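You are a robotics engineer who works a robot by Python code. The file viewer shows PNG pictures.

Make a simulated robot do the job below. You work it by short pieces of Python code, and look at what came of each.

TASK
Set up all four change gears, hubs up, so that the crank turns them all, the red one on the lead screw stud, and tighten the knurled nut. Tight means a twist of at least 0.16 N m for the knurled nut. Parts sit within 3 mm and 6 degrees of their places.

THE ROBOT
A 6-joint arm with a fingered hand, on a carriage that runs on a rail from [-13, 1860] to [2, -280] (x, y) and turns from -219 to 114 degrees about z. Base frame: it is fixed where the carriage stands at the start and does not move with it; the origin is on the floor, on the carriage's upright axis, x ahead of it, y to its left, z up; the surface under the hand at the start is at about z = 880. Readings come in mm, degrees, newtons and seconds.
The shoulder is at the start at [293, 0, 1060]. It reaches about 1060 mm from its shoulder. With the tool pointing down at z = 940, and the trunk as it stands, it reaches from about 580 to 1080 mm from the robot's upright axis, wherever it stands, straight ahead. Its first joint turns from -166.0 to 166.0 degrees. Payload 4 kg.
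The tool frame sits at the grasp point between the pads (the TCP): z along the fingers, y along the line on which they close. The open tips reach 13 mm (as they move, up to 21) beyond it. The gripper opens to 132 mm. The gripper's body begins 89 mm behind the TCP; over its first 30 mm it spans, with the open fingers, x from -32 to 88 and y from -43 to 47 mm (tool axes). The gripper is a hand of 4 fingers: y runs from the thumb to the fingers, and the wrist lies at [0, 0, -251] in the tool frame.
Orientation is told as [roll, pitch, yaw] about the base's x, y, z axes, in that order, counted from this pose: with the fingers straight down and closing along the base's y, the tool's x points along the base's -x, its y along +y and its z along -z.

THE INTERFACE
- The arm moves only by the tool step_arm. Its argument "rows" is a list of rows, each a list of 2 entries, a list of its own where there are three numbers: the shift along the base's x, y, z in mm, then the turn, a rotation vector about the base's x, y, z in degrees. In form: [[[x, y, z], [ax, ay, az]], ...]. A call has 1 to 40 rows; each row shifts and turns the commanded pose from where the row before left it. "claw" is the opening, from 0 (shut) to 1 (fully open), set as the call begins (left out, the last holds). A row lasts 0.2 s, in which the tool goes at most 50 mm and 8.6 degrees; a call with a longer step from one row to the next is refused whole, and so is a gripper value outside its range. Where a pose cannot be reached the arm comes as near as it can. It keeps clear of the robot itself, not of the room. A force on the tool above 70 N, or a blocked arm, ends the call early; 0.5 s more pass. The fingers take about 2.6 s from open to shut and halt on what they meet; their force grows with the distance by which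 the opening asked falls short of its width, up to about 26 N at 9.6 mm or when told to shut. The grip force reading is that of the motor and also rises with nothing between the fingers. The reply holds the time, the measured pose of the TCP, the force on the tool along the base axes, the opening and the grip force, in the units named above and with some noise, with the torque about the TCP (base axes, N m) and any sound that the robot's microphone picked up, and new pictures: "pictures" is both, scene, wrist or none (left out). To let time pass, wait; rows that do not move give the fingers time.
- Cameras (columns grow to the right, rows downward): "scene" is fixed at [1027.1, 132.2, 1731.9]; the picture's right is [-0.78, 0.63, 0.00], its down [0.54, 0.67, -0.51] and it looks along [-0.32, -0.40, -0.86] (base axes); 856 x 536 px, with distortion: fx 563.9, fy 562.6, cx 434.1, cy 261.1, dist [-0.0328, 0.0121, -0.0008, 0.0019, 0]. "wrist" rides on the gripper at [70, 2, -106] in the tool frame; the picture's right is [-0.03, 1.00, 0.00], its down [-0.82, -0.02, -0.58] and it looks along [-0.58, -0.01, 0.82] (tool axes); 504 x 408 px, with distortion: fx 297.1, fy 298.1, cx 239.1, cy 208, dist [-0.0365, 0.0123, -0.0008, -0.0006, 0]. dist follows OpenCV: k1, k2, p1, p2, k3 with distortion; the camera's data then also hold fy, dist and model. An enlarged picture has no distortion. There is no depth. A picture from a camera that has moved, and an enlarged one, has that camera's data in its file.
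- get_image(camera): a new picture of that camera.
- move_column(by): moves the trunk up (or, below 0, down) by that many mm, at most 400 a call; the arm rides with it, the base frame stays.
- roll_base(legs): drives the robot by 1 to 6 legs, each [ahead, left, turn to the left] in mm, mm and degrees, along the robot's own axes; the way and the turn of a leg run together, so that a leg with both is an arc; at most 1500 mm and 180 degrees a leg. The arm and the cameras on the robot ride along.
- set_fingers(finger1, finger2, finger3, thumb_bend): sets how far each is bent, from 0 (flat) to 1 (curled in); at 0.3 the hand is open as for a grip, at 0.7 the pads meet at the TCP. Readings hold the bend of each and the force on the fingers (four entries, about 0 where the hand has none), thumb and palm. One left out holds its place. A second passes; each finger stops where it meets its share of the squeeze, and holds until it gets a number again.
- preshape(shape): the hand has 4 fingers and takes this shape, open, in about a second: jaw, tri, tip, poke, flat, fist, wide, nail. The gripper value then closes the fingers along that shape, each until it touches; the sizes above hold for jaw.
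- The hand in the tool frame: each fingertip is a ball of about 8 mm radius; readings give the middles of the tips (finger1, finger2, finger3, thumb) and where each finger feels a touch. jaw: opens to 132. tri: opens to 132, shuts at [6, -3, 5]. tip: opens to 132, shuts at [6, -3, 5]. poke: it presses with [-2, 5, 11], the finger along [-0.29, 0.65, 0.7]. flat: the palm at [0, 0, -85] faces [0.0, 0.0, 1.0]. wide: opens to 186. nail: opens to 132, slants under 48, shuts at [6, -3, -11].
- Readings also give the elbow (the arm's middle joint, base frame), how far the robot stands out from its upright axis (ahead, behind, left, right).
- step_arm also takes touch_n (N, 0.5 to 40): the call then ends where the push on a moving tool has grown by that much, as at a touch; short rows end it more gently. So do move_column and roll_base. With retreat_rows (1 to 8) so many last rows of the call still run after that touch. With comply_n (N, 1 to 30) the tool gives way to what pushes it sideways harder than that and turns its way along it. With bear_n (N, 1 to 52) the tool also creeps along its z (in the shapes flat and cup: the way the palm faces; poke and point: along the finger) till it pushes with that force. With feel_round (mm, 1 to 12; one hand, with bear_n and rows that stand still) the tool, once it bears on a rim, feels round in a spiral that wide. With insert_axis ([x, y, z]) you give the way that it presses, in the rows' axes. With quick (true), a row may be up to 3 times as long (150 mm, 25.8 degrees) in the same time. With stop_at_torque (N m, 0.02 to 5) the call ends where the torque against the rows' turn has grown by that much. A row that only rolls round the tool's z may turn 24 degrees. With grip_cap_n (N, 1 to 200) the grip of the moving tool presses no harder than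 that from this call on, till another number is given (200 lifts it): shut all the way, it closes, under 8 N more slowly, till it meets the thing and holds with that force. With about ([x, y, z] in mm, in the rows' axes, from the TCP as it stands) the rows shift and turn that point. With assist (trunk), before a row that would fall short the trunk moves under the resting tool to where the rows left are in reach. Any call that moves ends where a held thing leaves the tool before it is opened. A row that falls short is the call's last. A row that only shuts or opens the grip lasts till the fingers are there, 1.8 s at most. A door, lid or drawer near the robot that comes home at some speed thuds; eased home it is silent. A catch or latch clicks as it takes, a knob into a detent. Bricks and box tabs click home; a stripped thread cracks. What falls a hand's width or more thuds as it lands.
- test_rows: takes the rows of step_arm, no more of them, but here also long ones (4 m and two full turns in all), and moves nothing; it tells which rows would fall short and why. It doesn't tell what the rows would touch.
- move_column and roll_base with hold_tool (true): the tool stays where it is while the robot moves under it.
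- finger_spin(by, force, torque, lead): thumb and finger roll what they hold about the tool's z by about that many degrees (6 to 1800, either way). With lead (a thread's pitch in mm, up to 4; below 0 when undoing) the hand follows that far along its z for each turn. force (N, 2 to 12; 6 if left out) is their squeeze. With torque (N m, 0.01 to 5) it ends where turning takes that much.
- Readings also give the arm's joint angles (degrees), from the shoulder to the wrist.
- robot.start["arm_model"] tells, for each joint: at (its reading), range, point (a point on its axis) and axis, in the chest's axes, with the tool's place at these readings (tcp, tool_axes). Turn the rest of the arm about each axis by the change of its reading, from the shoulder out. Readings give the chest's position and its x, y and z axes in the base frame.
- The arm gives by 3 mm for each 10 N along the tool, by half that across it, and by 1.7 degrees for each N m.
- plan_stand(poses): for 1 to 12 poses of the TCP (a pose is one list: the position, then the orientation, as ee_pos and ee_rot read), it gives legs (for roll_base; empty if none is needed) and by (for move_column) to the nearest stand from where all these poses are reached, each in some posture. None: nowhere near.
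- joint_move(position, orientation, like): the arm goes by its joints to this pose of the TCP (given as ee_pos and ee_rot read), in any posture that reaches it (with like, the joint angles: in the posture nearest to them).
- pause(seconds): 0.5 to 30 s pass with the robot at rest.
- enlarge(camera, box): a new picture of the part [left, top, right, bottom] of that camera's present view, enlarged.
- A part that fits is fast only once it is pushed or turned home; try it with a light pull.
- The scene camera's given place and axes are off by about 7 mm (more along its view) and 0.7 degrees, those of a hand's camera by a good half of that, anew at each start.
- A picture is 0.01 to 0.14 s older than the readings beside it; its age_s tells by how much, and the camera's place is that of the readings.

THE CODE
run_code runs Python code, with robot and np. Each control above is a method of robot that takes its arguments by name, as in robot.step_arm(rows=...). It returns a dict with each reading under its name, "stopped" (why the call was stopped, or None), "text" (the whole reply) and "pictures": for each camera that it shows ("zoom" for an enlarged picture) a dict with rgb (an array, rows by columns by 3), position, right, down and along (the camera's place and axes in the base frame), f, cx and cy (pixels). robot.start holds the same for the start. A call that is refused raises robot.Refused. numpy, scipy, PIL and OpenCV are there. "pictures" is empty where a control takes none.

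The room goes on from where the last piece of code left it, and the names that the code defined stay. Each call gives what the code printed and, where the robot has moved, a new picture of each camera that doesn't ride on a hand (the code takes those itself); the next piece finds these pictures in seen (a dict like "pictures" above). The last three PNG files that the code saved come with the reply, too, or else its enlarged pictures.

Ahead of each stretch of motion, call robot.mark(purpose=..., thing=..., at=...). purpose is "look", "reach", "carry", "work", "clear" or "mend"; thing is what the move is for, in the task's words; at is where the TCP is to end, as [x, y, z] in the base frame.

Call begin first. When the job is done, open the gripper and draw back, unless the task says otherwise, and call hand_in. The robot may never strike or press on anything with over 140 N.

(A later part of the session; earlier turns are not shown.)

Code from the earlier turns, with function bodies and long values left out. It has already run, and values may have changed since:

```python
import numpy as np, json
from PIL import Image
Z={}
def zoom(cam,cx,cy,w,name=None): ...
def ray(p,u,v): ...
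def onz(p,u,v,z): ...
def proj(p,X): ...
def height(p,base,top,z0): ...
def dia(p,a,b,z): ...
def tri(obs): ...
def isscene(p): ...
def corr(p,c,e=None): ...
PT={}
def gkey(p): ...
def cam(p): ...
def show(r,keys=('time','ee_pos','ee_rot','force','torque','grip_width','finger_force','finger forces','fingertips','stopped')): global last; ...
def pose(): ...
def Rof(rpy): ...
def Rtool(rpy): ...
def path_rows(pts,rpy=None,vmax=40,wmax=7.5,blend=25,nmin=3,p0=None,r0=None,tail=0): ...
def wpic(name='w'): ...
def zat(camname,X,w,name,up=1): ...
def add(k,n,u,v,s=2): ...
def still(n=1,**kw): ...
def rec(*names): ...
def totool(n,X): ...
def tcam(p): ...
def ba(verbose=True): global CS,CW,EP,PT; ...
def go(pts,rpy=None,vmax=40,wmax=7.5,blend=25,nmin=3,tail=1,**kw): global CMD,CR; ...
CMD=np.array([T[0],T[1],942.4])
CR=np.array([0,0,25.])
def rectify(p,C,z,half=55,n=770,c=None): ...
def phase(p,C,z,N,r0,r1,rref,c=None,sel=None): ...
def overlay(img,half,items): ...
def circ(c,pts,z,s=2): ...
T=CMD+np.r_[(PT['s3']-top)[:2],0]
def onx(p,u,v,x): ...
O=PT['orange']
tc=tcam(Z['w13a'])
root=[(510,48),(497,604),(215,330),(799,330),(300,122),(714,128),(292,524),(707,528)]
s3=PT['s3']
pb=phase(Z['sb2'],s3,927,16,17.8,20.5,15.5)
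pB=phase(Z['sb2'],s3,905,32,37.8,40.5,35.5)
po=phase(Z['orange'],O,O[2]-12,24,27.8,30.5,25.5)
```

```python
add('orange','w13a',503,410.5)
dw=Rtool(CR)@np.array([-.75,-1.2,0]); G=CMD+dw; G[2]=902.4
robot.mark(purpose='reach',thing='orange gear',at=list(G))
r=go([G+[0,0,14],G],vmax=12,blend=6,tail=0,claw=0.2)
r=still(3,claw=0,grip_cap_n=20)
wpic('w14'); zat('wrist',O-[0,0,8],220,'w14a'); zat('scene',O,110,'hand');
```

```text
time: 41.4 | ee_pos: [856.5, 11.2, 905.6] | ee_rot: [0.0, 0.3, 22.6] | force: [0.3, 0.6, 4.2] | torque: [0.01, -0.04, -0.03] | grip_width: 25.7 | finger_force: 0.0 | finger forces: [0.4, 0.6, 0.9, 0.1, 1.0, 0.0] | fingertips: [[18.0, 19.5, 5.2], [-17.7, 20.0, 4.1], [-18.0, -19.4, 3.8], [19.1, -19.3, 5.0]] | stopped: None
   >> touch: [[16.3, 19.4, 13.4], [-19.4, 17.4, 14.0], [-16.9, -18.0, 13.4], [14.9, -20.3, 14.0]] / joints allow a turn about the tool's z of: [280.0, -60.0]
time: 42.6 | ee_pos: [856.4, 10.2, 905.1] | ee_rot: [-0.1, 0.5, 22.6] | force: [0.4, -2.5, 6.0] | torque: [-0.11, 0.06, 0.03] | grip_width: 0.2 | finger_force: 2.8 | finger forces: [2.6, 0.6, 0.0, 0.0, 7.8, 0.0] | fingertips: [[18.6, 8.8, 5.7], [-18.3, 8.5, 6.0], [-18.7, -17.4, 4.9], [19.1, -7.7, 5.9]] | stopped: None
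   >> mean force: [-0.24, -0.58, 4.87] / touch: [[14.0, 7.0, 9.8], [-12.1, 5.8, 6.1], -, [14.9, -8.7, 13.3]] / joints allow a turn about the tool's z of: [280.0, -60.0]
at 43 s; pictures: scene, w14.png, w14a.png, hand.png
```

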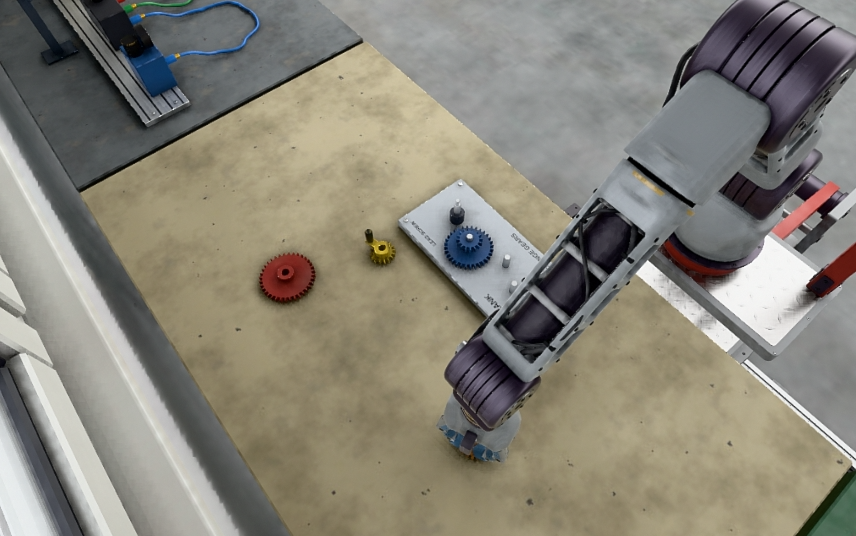

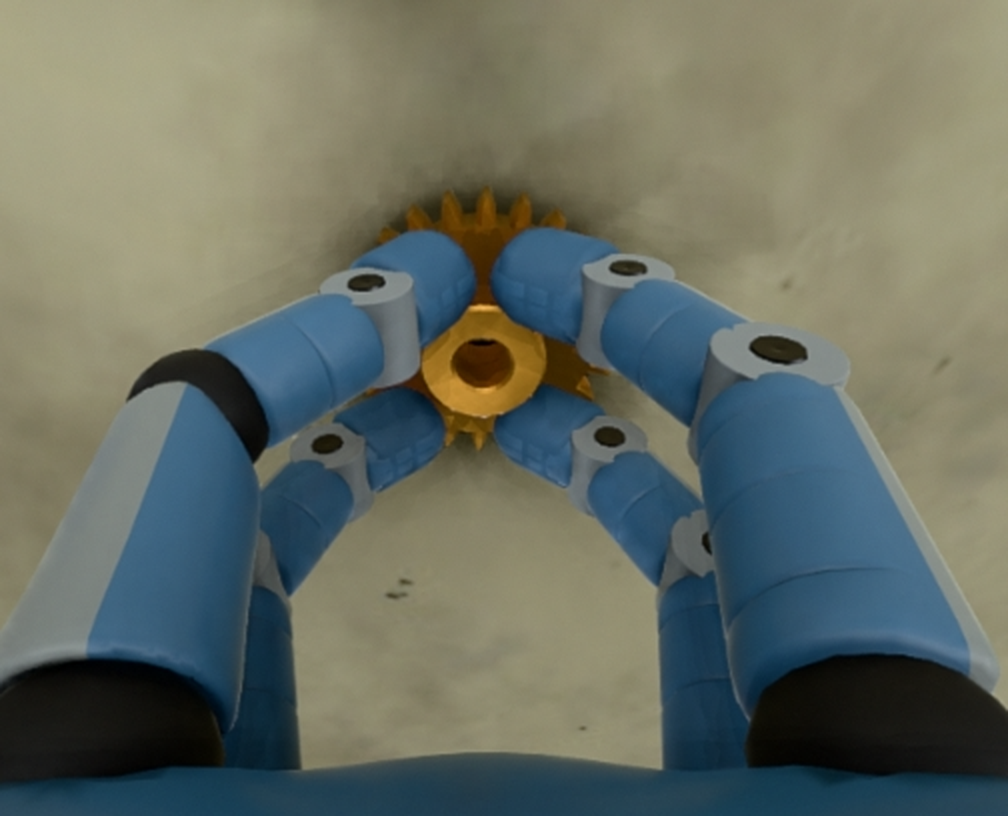

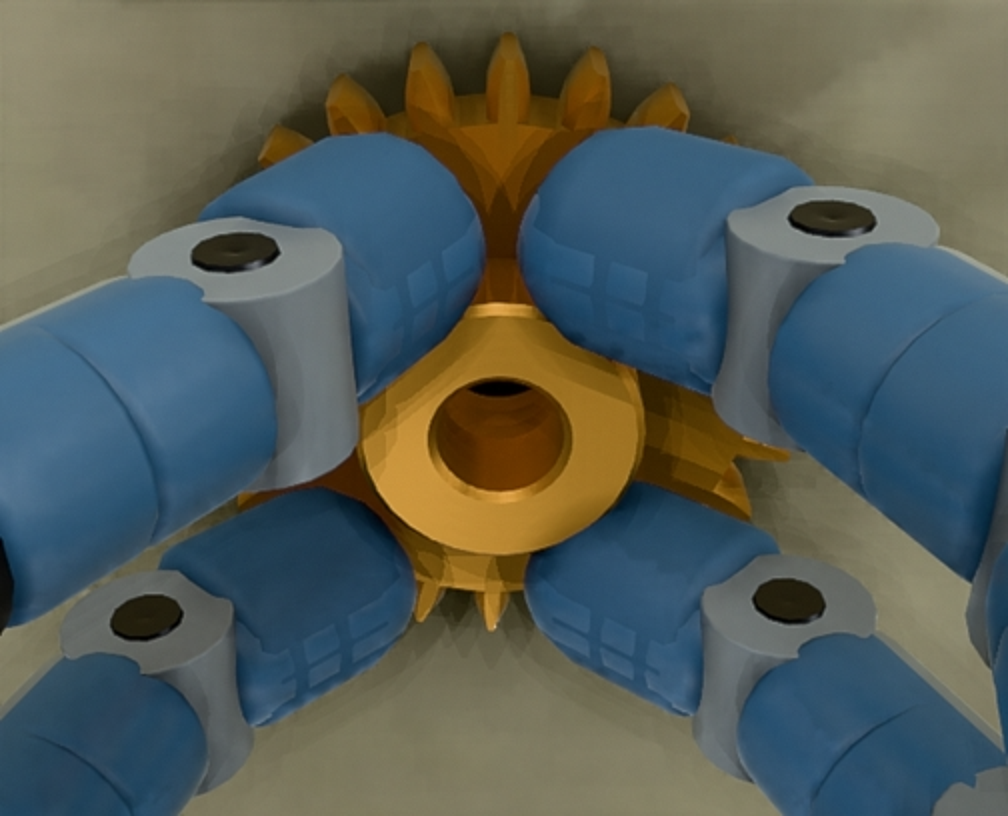

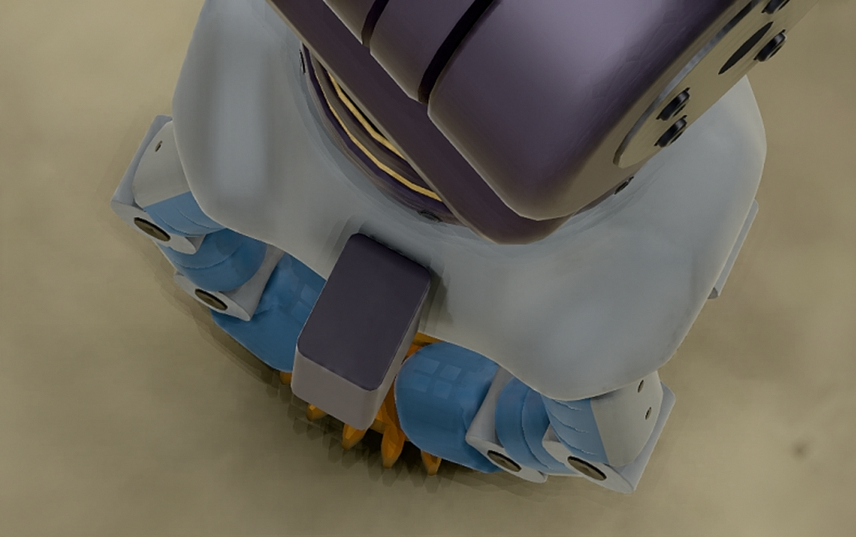

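```python
tc=tcam(Z['w14a'])
for z in (0,2,4,6): print(z,circ(tc,[(428,441),(573,438),(501,376),(501,502)],z),circ(tc,[(358,432),(643,425),(501,303)],z+.7))
wpic('w15'); zat('wrist',O-[0,0,8],220,'w15a'); print(Z['w14a']['position'],Z['w15a']['position'])
```

```text
0 (array([2.  , 0.27, 0.  ]), np.float64(6.780465747041695)) (array([2.29, 0.28, 0.7 ]), np.float64(13.333054644935801))
2 (array([0.83, 0.26, 2.  ]), np.float64(6.904828972690533)) (array([1.13, 0.27, 2.7 ]), np.float64(13.576041663463252))
4 (array([-0.34,  0.26,  4.  ]), np.float64(7.029192198339367)) (array([-0.03,  0.27,  4.7 ]), np.float64(13.819028681990709))
6 (array([-1.51,  0.25,  6.  ]), np.float64(7.153555423988205)) (array([-1.19,  0.26,  6.7 ]), np.float64(14.062015700518172))
[ 791.9  -13.8 1012.1] [ 791.9  -13.8 1012.1]
at 43 s; pictures: w15.png, w15a.png
```

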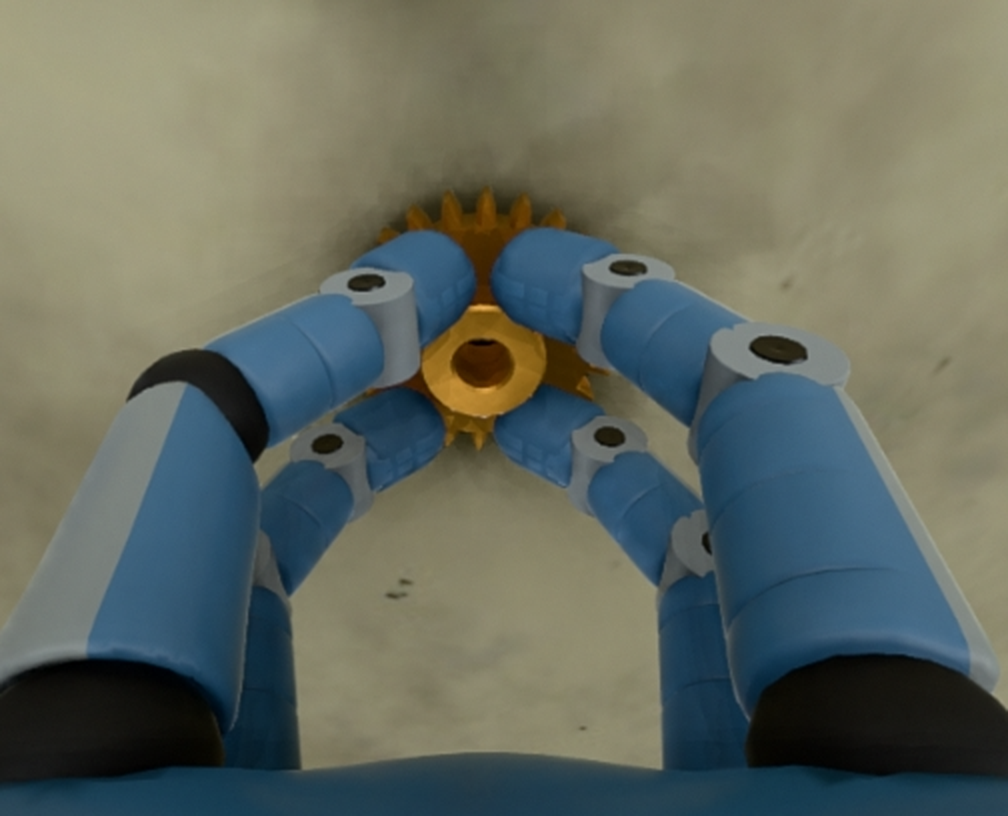

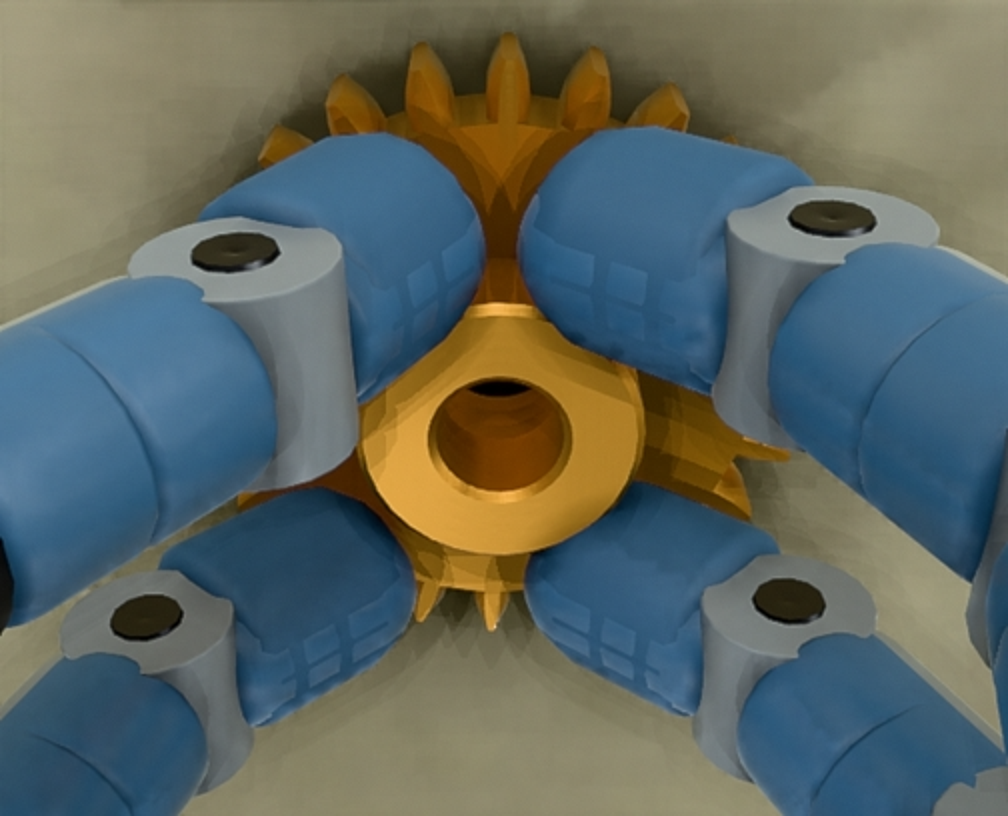

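```python
r=go([CMD+[0,0,3]],vmax=3,nmin=1,tail=5,claw=0)
wpic('w16'); zat('wrist',O-[0,0,8],220,'w16a')
```

```text
time: 44.5 | ee_pos: [856.9, 11.3, 904.9] | ee_rot: [0.0, 0.5, 22.6] | force: [-0.8, -0.5, -1.9] | torque: [-0.01, 0.02, 0.0] | grip_width: 0.2 | finger_force: 14.9 | finger forces: [0.0, 0.0, 0.1, 0.0, 0.0, 0.1] | fingertips: [[18.2, 5.9, 5.6], [-17.5, -0.5, 1.3], [-18.3, -7.1, 2.6], [20.3, -4.2, 5.2]] | stopped: None
   >> mean force: [0.3, 0.19, -2.31] / joints allow a turn about the tool's z of: [280.0, -60.0]
at 45 s; pictures: scene, w16.png, w16a.png
```

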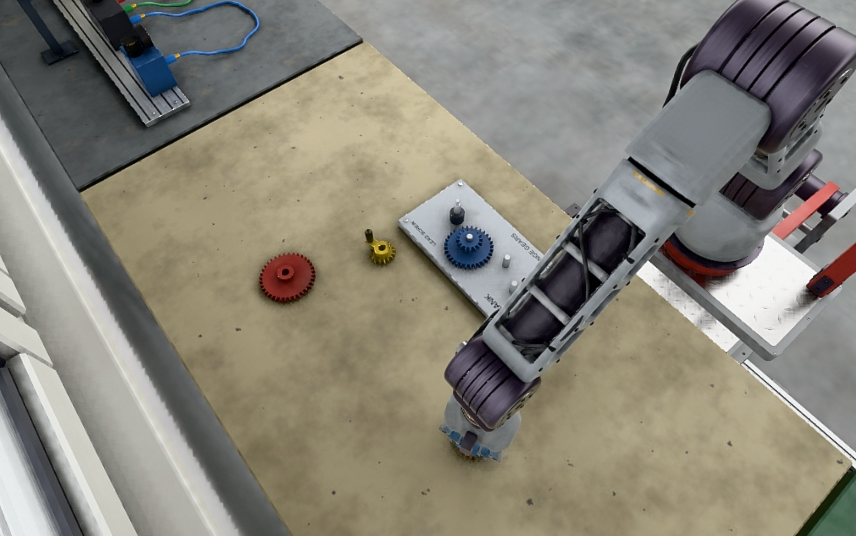

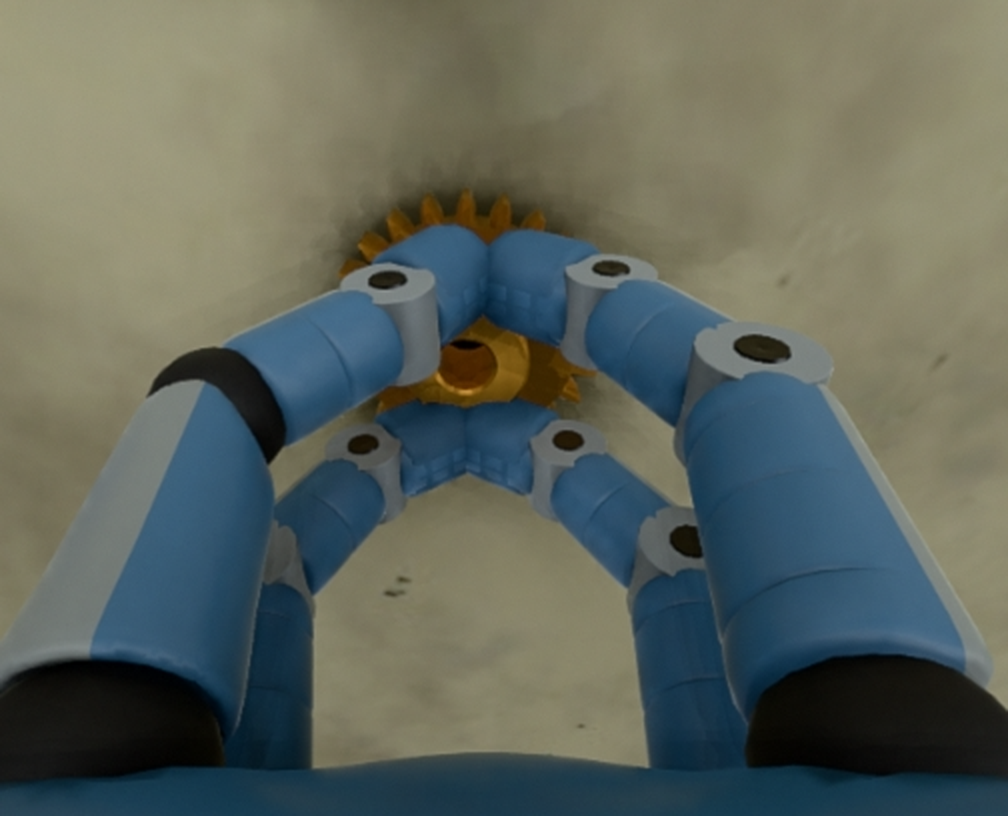

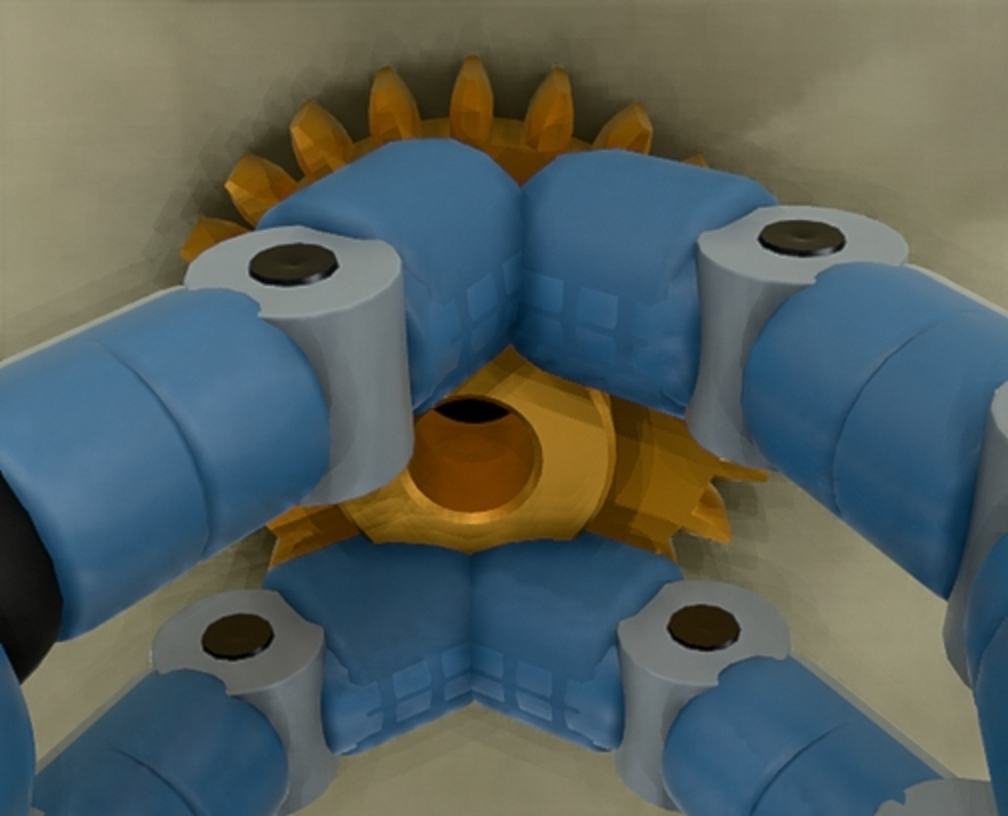

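```python
robot.mark(purpose='mend',thing='orange gear',at=list(CMD+Rtool(CR)@np.array([-18,-3.5,0])))
r=still(3,claw=0.31)
G=CMD+Rtool(CR)@np.array([-18.3,-3.3,0]); G[2]=906.2
r=go([G],vmax=8,tail=1)
wpic('w17'); zat('wrist',O,170,'w17a')
```

```text
time: 45.9 | ee_pos: [856.0, 11.1, 905.6] | ee_rot: [0.0, 0.2, 22.6] | force: [-0.7, 0.0, 0.6] | torque: [0.0, -0.01, -0.03] | grip_width: 41.5 | finger_force: 0.0 | finger forces: [0.0, 0.0, 0.1, 0.0, 0.0, 0.0] | fingertips: [[17.3, 27.8, 4.5], [-17.9, 29.3, 5.5], [-18.5, -28.0, 5.1], [18.3, -28.5, 4.4]] | stopped: None
   >> mean force: [0.38, 0.32, -0.73] / joints allow a turn about the tool's z of: [280.0, -60.0]
time: 47.0 | ee_pos: [874.8, 15.4, 906.1] | ee_rot: [-0.1, 0.4, 22.6] | force: [-0.5, 0.9, -0.6] | torque: [-0.02, 0.02, -0.03] | grip_width: 41.5 | finger_force: 0.0 | finger forces: [0.0, 0.0, 0.1, 0.0, 0.0, 0.0] | fingertips: [[17.3, 27.8, 4.5], [-17.9, 29.3, 5.5], [-18.5, -28.0, 5.1], [18.3, -28.5, 4.4]] | stopped: None
   >> joints allow a turn about the tool's z of: [280.0, -60.0]
at 47 s; pictures: scene, w17.png, w17a.png
```

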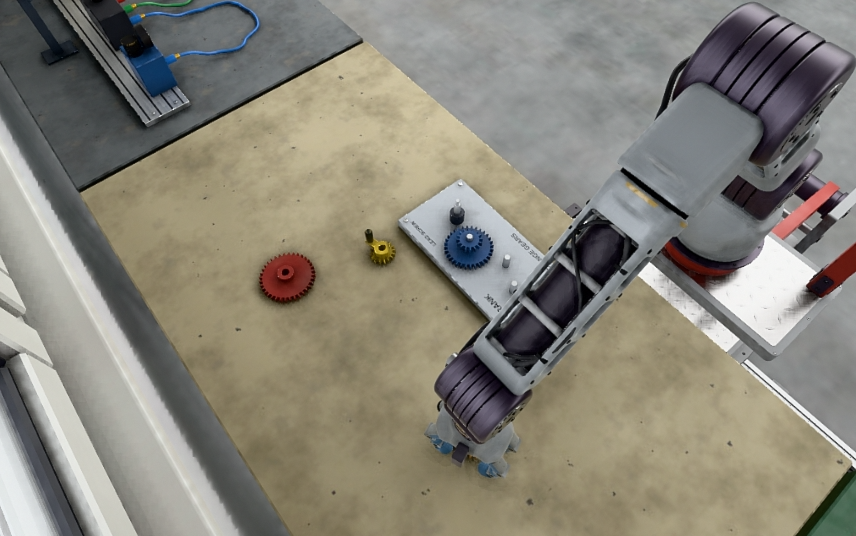

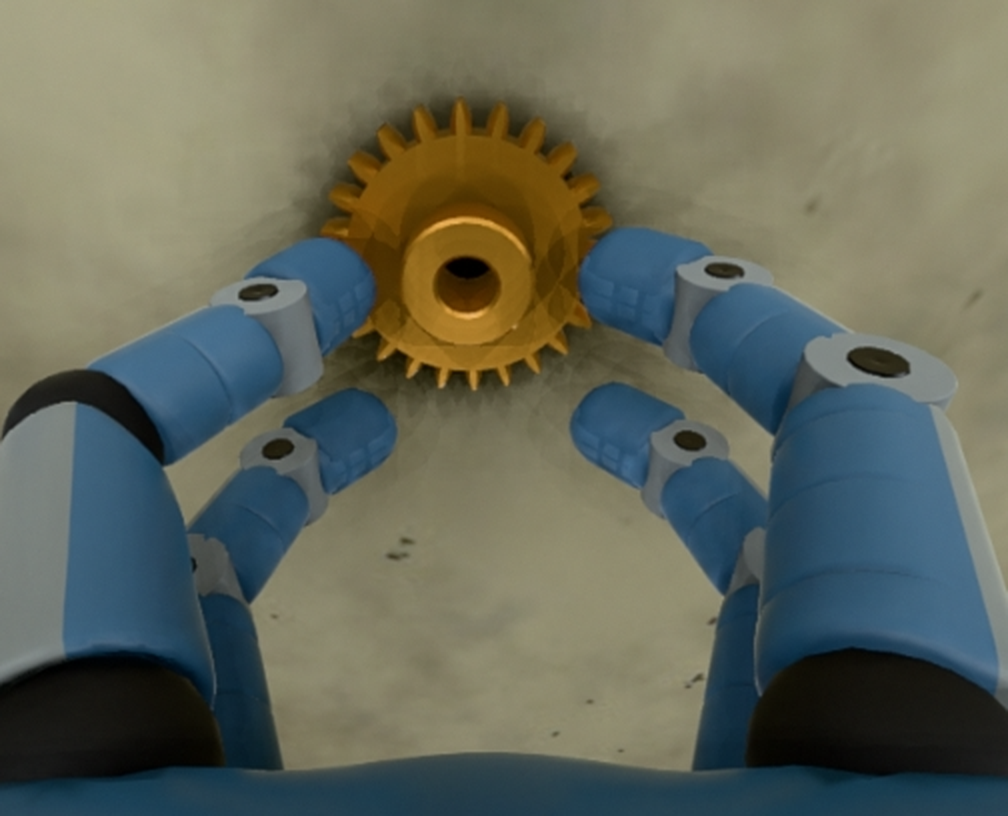

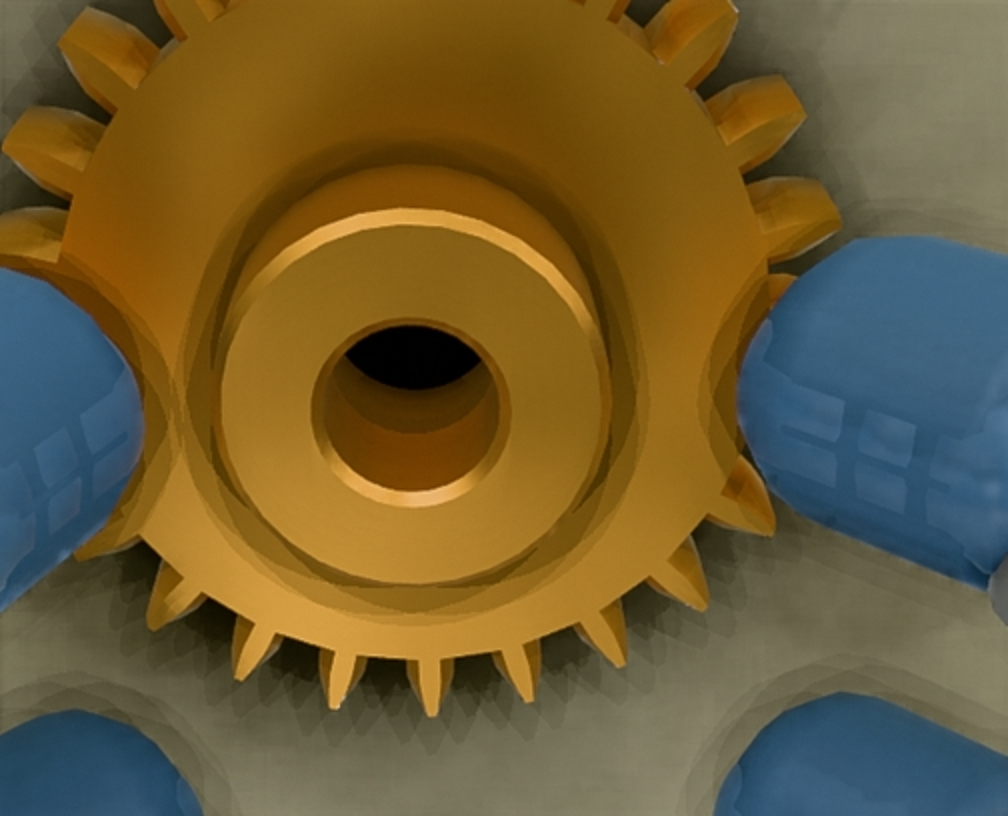

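```python
tc=tcam(Z['w17a'])
for z in (3,4,5,6): print(z,circ(tc,[(311,412),(511,412),(411,318),(412,507)],z),circ(tc,[(212,400),(611,400),(411,208)],z+.7),circ(tc,[(62,255),(767,262),(135,90),(697,88),(140,535),(708,513),(428,659),(274,632),(582,622)],z+12))
h,_=circ(tc,[(311,412),(511,412),(411,318),(412,507)],4.5)
d=np.array([h[0]-17.5,h[1]-.1,0]); print(d)
dw=Rtool(CR)@d; dw[2]=-.3
r=show(robot.step_arm(rows=[[list(dw),[0,0,0]]]+[[[0,0,0],[0,0,0]]]*6,claw=0,grip_cap_n=20)); CMD=CMD+dw
wpic('w18'); zat('wrist',O-[0,0,5],220,'w18a')
```

```text
3 (array([18.4 , -2.56,  3.  ]), np.float64(6.823553221006871)) (array([18.58, -2.52,  3.7 ]), np.float64(13.624842841459103)) (array([18.28, -2.38, 15.  ]), np.float64(26.37312045150259))
4 (array([17.98, -2.58,  4.  ]), np.float64(6.884454455369527)) (array([18.16, -2.54,  4.7 ]), np.float64(13.745691588996664)) (array([17.9, -2.4, 16. ]), np.float64(26.585733284554752))
5 (array([17.55, -2.61,  5.  ]), np.float64(6.945355689732145)) (array([17.74, -2.57,  5.7 ]), np.float64(13.866540336534221)) (array([17.51, -2.43, 17.  ]), np.float64(26.79834611760693))
6 (array([17.13, -2.64,  6.  ]), np.float64(7.006256924094802)) (array([17.32, -2.6 ,  6.7 ]), np.float64(13.987389084071781)) (array([17.13, -2.45, 18.  ]), np.float64(27.010958950659116))
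[ 0.26 -2.7   0.  ]
time: 48.9 | ee_pos: [876.1, 12.9, 907.4] | ee_rot: [0.1, 0.2, 22.5] | force: [-0.4, -0.2, 0.2] | torque: [0.02, -0.01, 0.01] | grip_width: 15.5 | finger_force: 20.1 | finger forces: [3.4, 0.0, 0.1, 0.1, 3.1, 0.0] | fingertips: [[18.0, 20.0, 5.6], [-17.5, 6.1, 4.7], [-18.0, -6.0, 5.3], [18.3, -20.2, 4.7]] | stopped: None
   >> mean force: [0.09, 0.29, 0.59] / touch: [[19.0, 13.6, 5.3], -, -, [17.8, -14.5, 5.2]] / joints allow a turn about the tool's z of: [280.0, -60.0]
at 49 s; pictures: scene, w18.png, w18a.png
```

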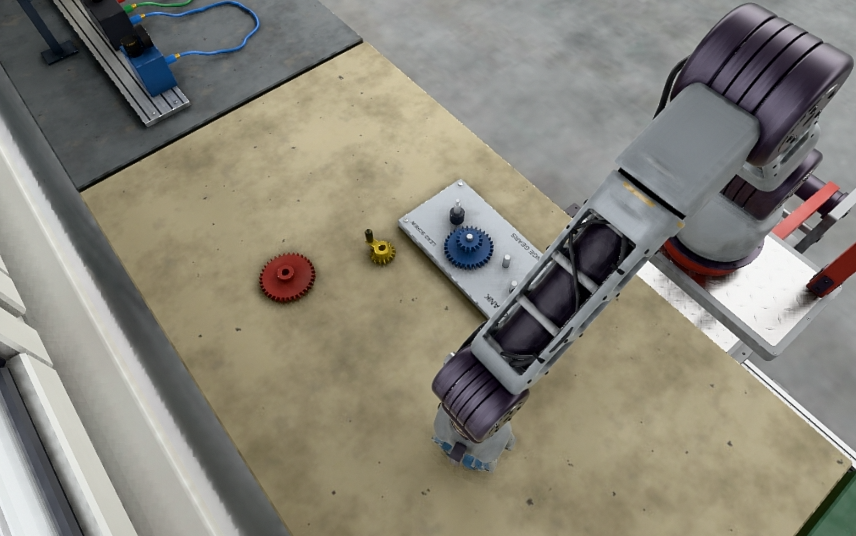

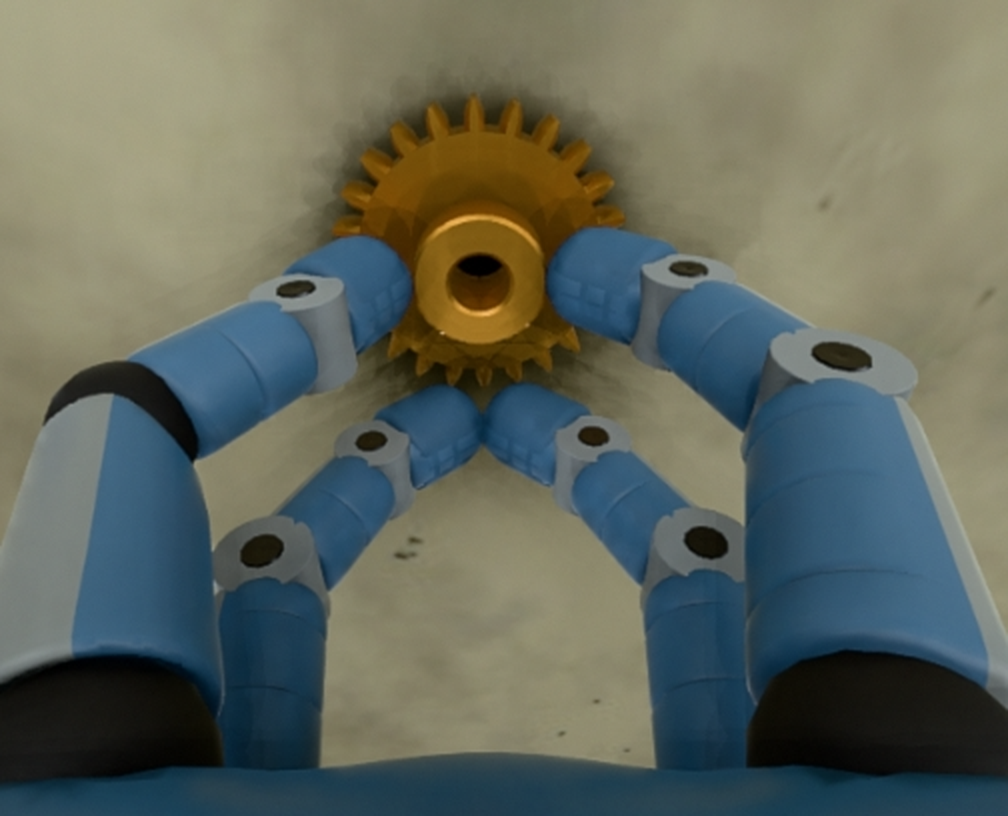

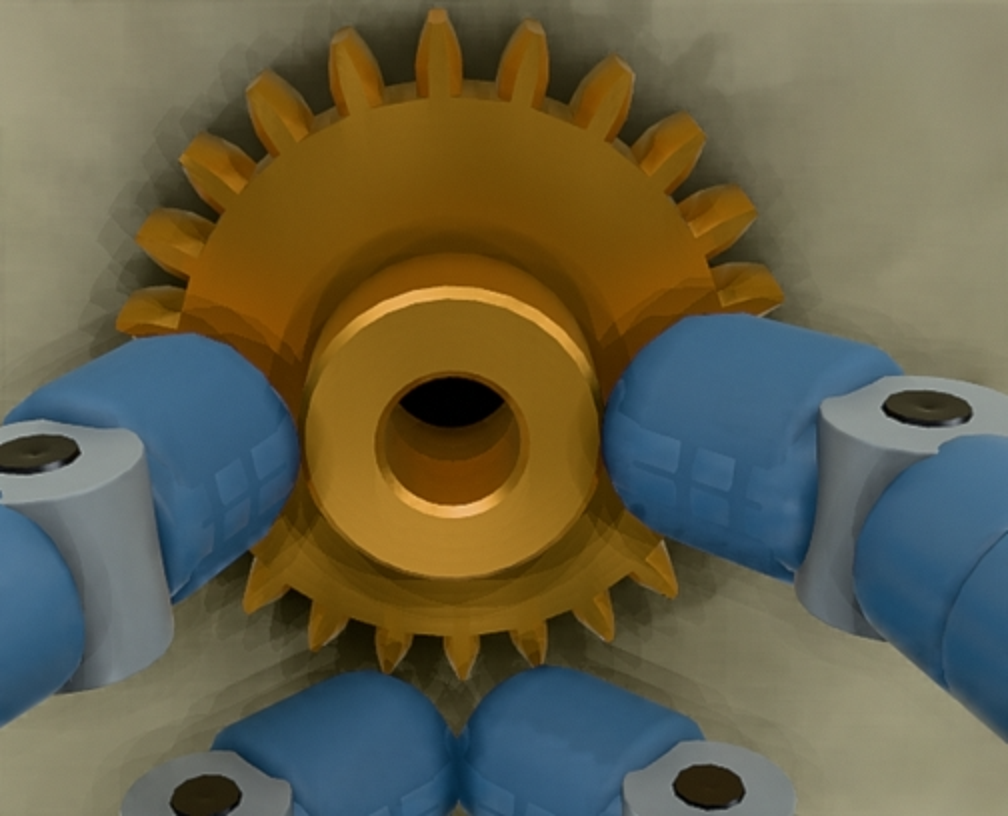

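```python
r=still(4,grip_cap_n=200)
wpic('w19'); zat('wrist',O-[0,0,5],220,'w19a')
```

```text
time: 49.9 | ee_pos: [875.6, 13.7, 906.3] | ee_rot: [0.0, 0.3, 22.6] | force: [0.9, -0.1, 0.6] | torque: [0.02, -0.07, 0.01] | grip_width: 17.0 | finger_force: 25.7 | finger forces: [23.0, 0.0, 0.0, 0.0, 23.1, 0.0] | fingertips: [[17.8, 18.0, 5.1], [-18.4, 4.7, 3.7], [-18.3, -4.5, 2.8], [18.2, -18.2, 4.3]] | stopped: None
   >> mean force: [-0.12, -0.1, 0.04] / touch: [[18.8, 14.5, 4.4], -, -, [17.4, -13.5, 3.4]] / joints allow a turn about the tool's z of: [280.0, -60.0]
at 50 s; pictures: scene, w19.png, w19a.png
```

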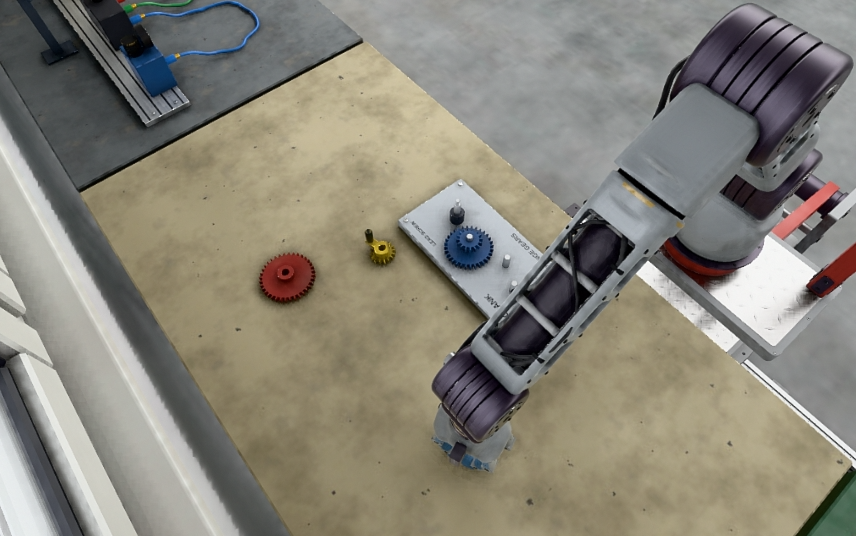

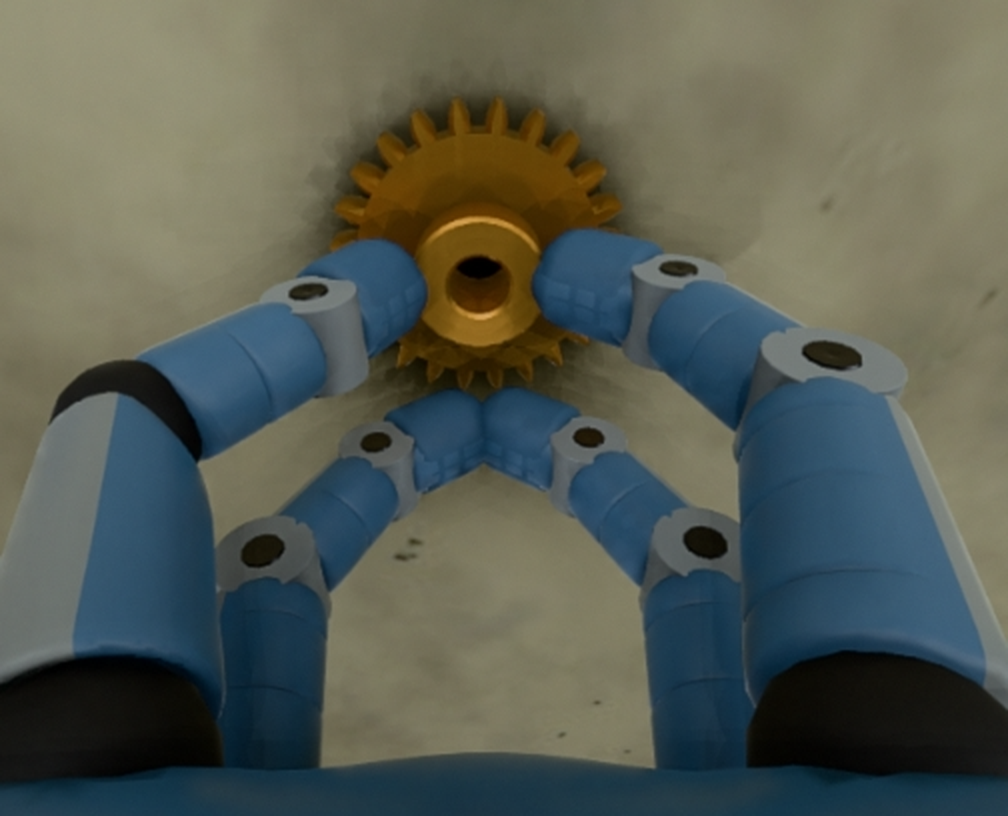

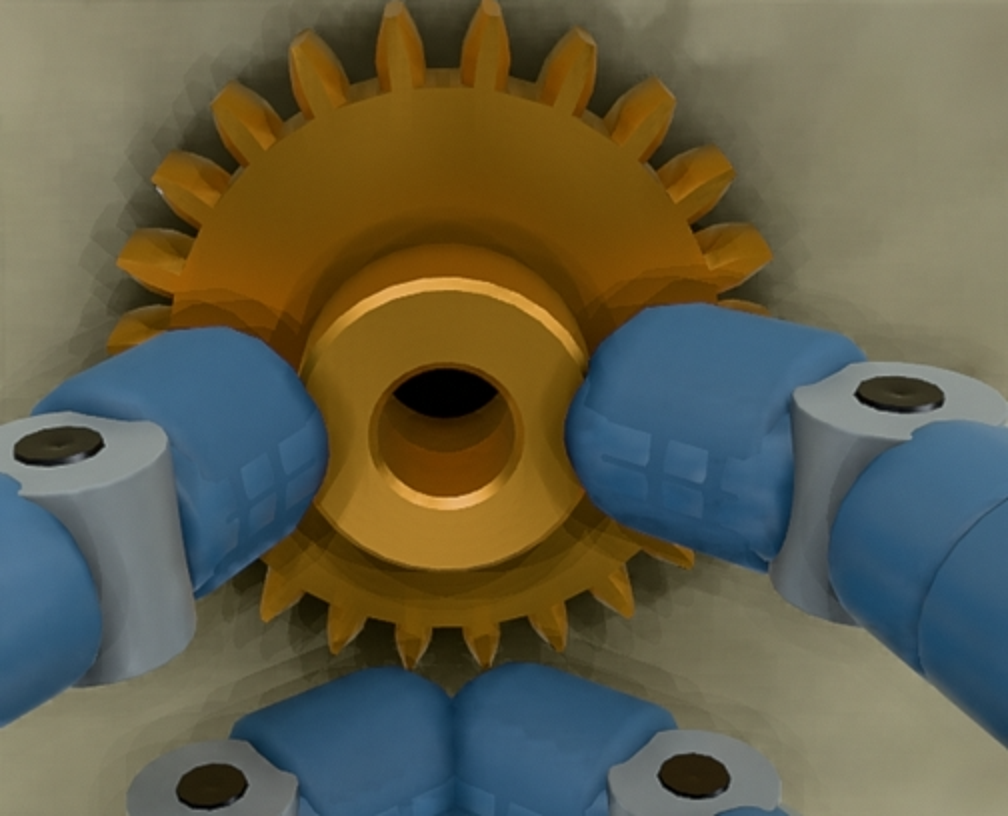

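```python
Gz=CMD[2]
robot.mark(purpose='carry',thing='orange gear',at=[PT['s2'][0]+17,PT['s2'][1]+7,922])
r=go([CMD+[0,0,10]],vmax=6,tail=2)
def zfix(box,name):
    z=robot.enlarge(camera='wrist',box=box)['pictures']['zoom']; Z[name]=z
    Image.fromarray(z['rgb']).resize((1008,816),Image.BICUBIC).save(name+'.png'); return z
wpic('w20'); zfix([130,40,350,218],'w20a')
a=Z['w19']['rgb'][30:230,140:340]; b=Z['w20']['rgb'][30:230,140:340]
Image.fromarray(np.hstack([a,b,((a.astype(int)+b)//2).astype(np.uint8)])).resize((1800,600),Image.BICUBIC).save('cmp.png')
```

```text
time: 51.0 | ee_pos: [875.5, 11.8, 916.4] | ee_rot: [0.0, 0.3, 22.6] | force: [0.4, 0.4, -2.7] | torque: [0.02, -0.05, 0.03] | grip_width: 17.0 | finger_force: 26.1 | finger forces: [23.1, 0.0, 0.0, 0.0, 23.2, 0.0] | fingertips: [[17.8, 18.0, 5.1], [-18.4, 4.7, 3.7], [-18.3, -4.5, 2.8], [18.2, -18.2, 4.3]] | stopped: None
   >> mean force: [-0.16, -0.49, -2.69] / touch: [[19.5, 14.1, 4.4], -, -, [16.8, -14.8, 4.1]] / joints allow a turn about the tool's z of: [280.0, -60.0]
at 51 s; pictures: scene, w20.png, w20a.png, cmp.png
```

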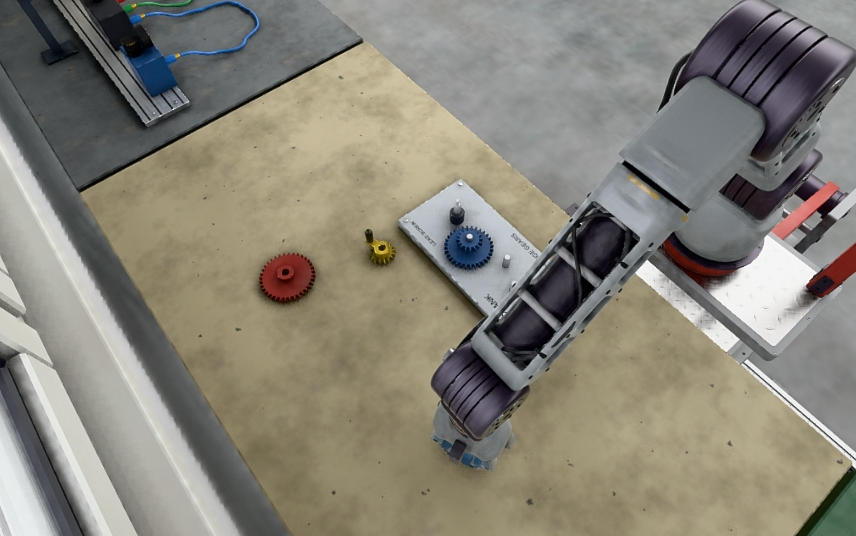

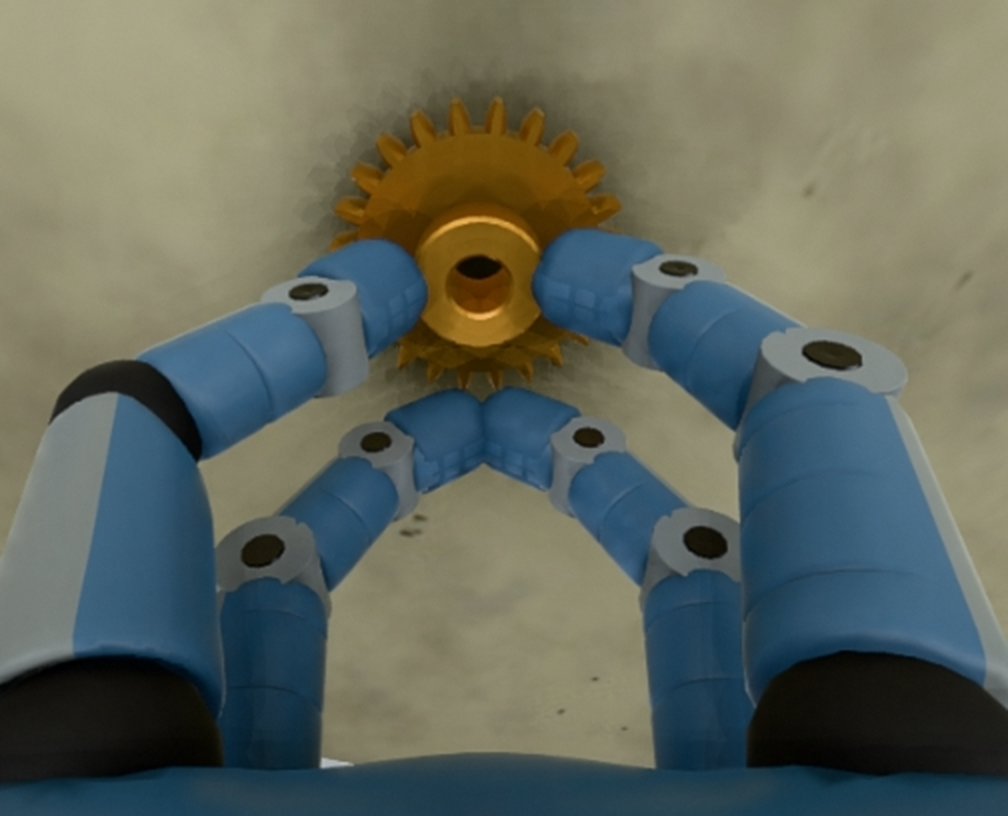

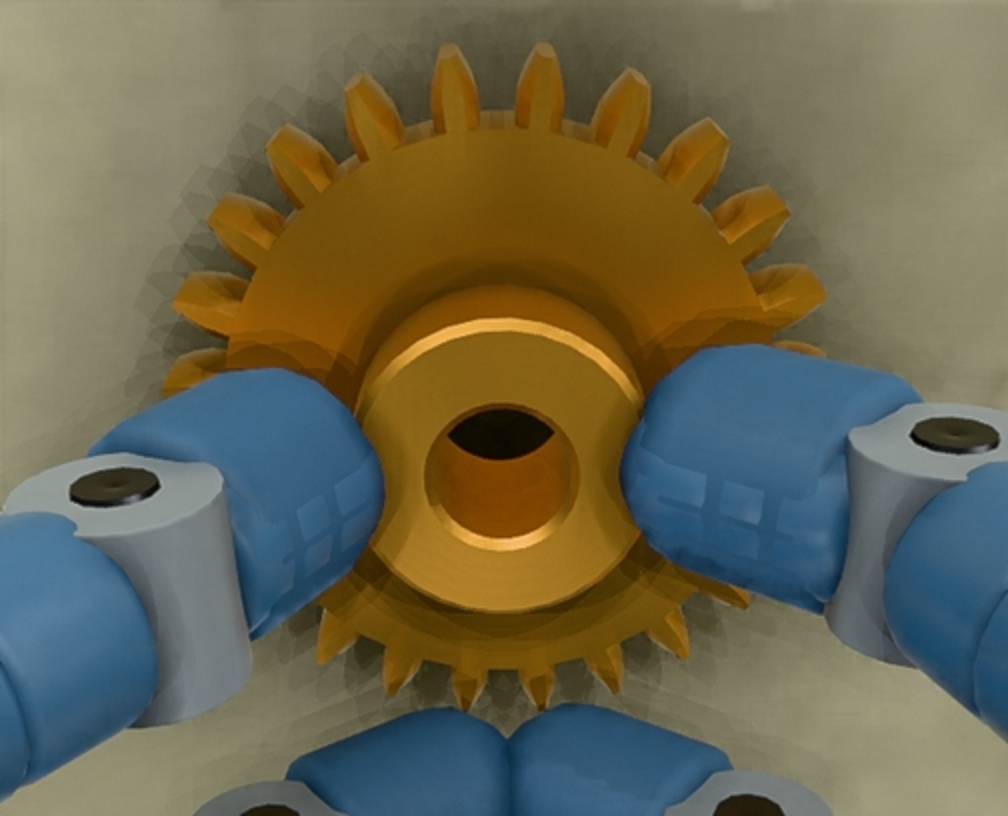

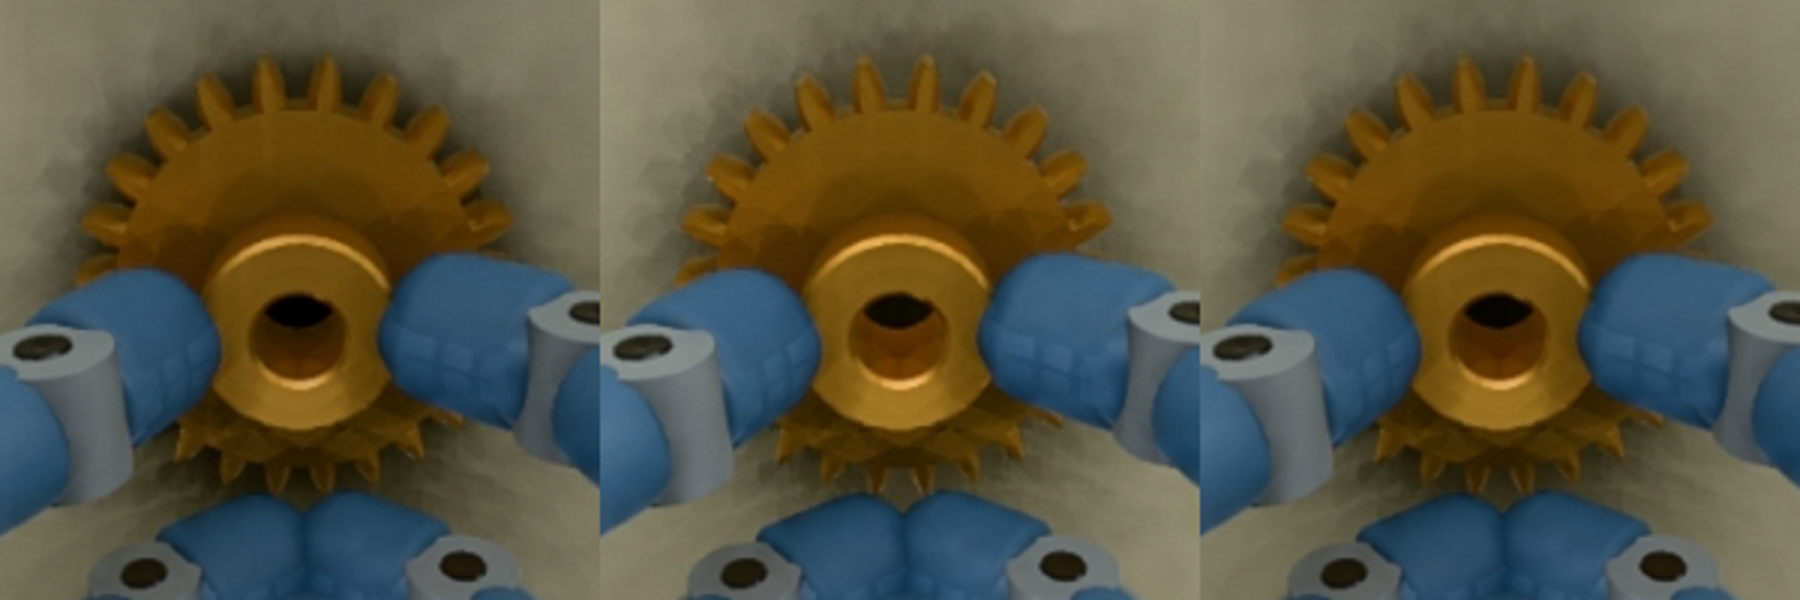

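```python
tc=tcam(Z['w20a'])
root=[(498,128),(231,330),(770,325),(300,205),(700,200),(503,669),(365,634),(645,628)]
for z in (16,17,18): print(z,circ(tc,root,z),circ(tc,[(425,478),(579,478),(502,403),(502,551)],z-12))
hc,_=circ(tc,root,17.2)
sel=lambda a:((a<60)|(a>300)|(abs(a-180)<35))*1.
pt=phase(Z['w20a'],hc,17.2,24,27.8,30.5,25.5,c=tc,sel=sel); print('tool phase',pt)
def mesh_phase(c1,N1,ph1,c2,N2):
    al=np.degrees(np.arctan2(c2[1]-c1[1],c2[0]-c1[0])); p1=360/N1
    dl=(ph1+p1/2-al+p1/2)%p1-p1/2
    return (al+180-dl*N1/N2)%(360/N2)
want=mesh_phase(PT['s3'],32,pB[0],PT['s2'],24); psi=(want+pt[0]+.3+4)%15-4; print('want',want,'psi',psi)
Image.fromarray(overlay(rectify(Z['w20a'],hc,17.2,c=tc),55,[((0,0),24,pt[0],32.5)])).save('rect.png')
```

```text
16 (array([18.  , -0.05, 16.  ]), np.float64(26.85914559610592)) (array([17.9 , -0.03,  4.  ]), np.float64(6.948438256444169))
17 (array([17.61, -0.05, 17.  ]), np.float64(27.0739449765641)) (array([17.47, -0.04,  5.  ]), np.float64(7.0099055040602885))
18 (array([17.23, -0.06, 18.  ]), np.float64(27.28874435702229)) (array([17.04, -0.04,  6.  ]), np.float64(7.071372751676375))
tool phase (np.float64(8.310050215785452), np.float64(0.6345948693818071))
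want 5.133658806130882 psi -1.2562909780836655
at 51 s; pictures: rect.png
```

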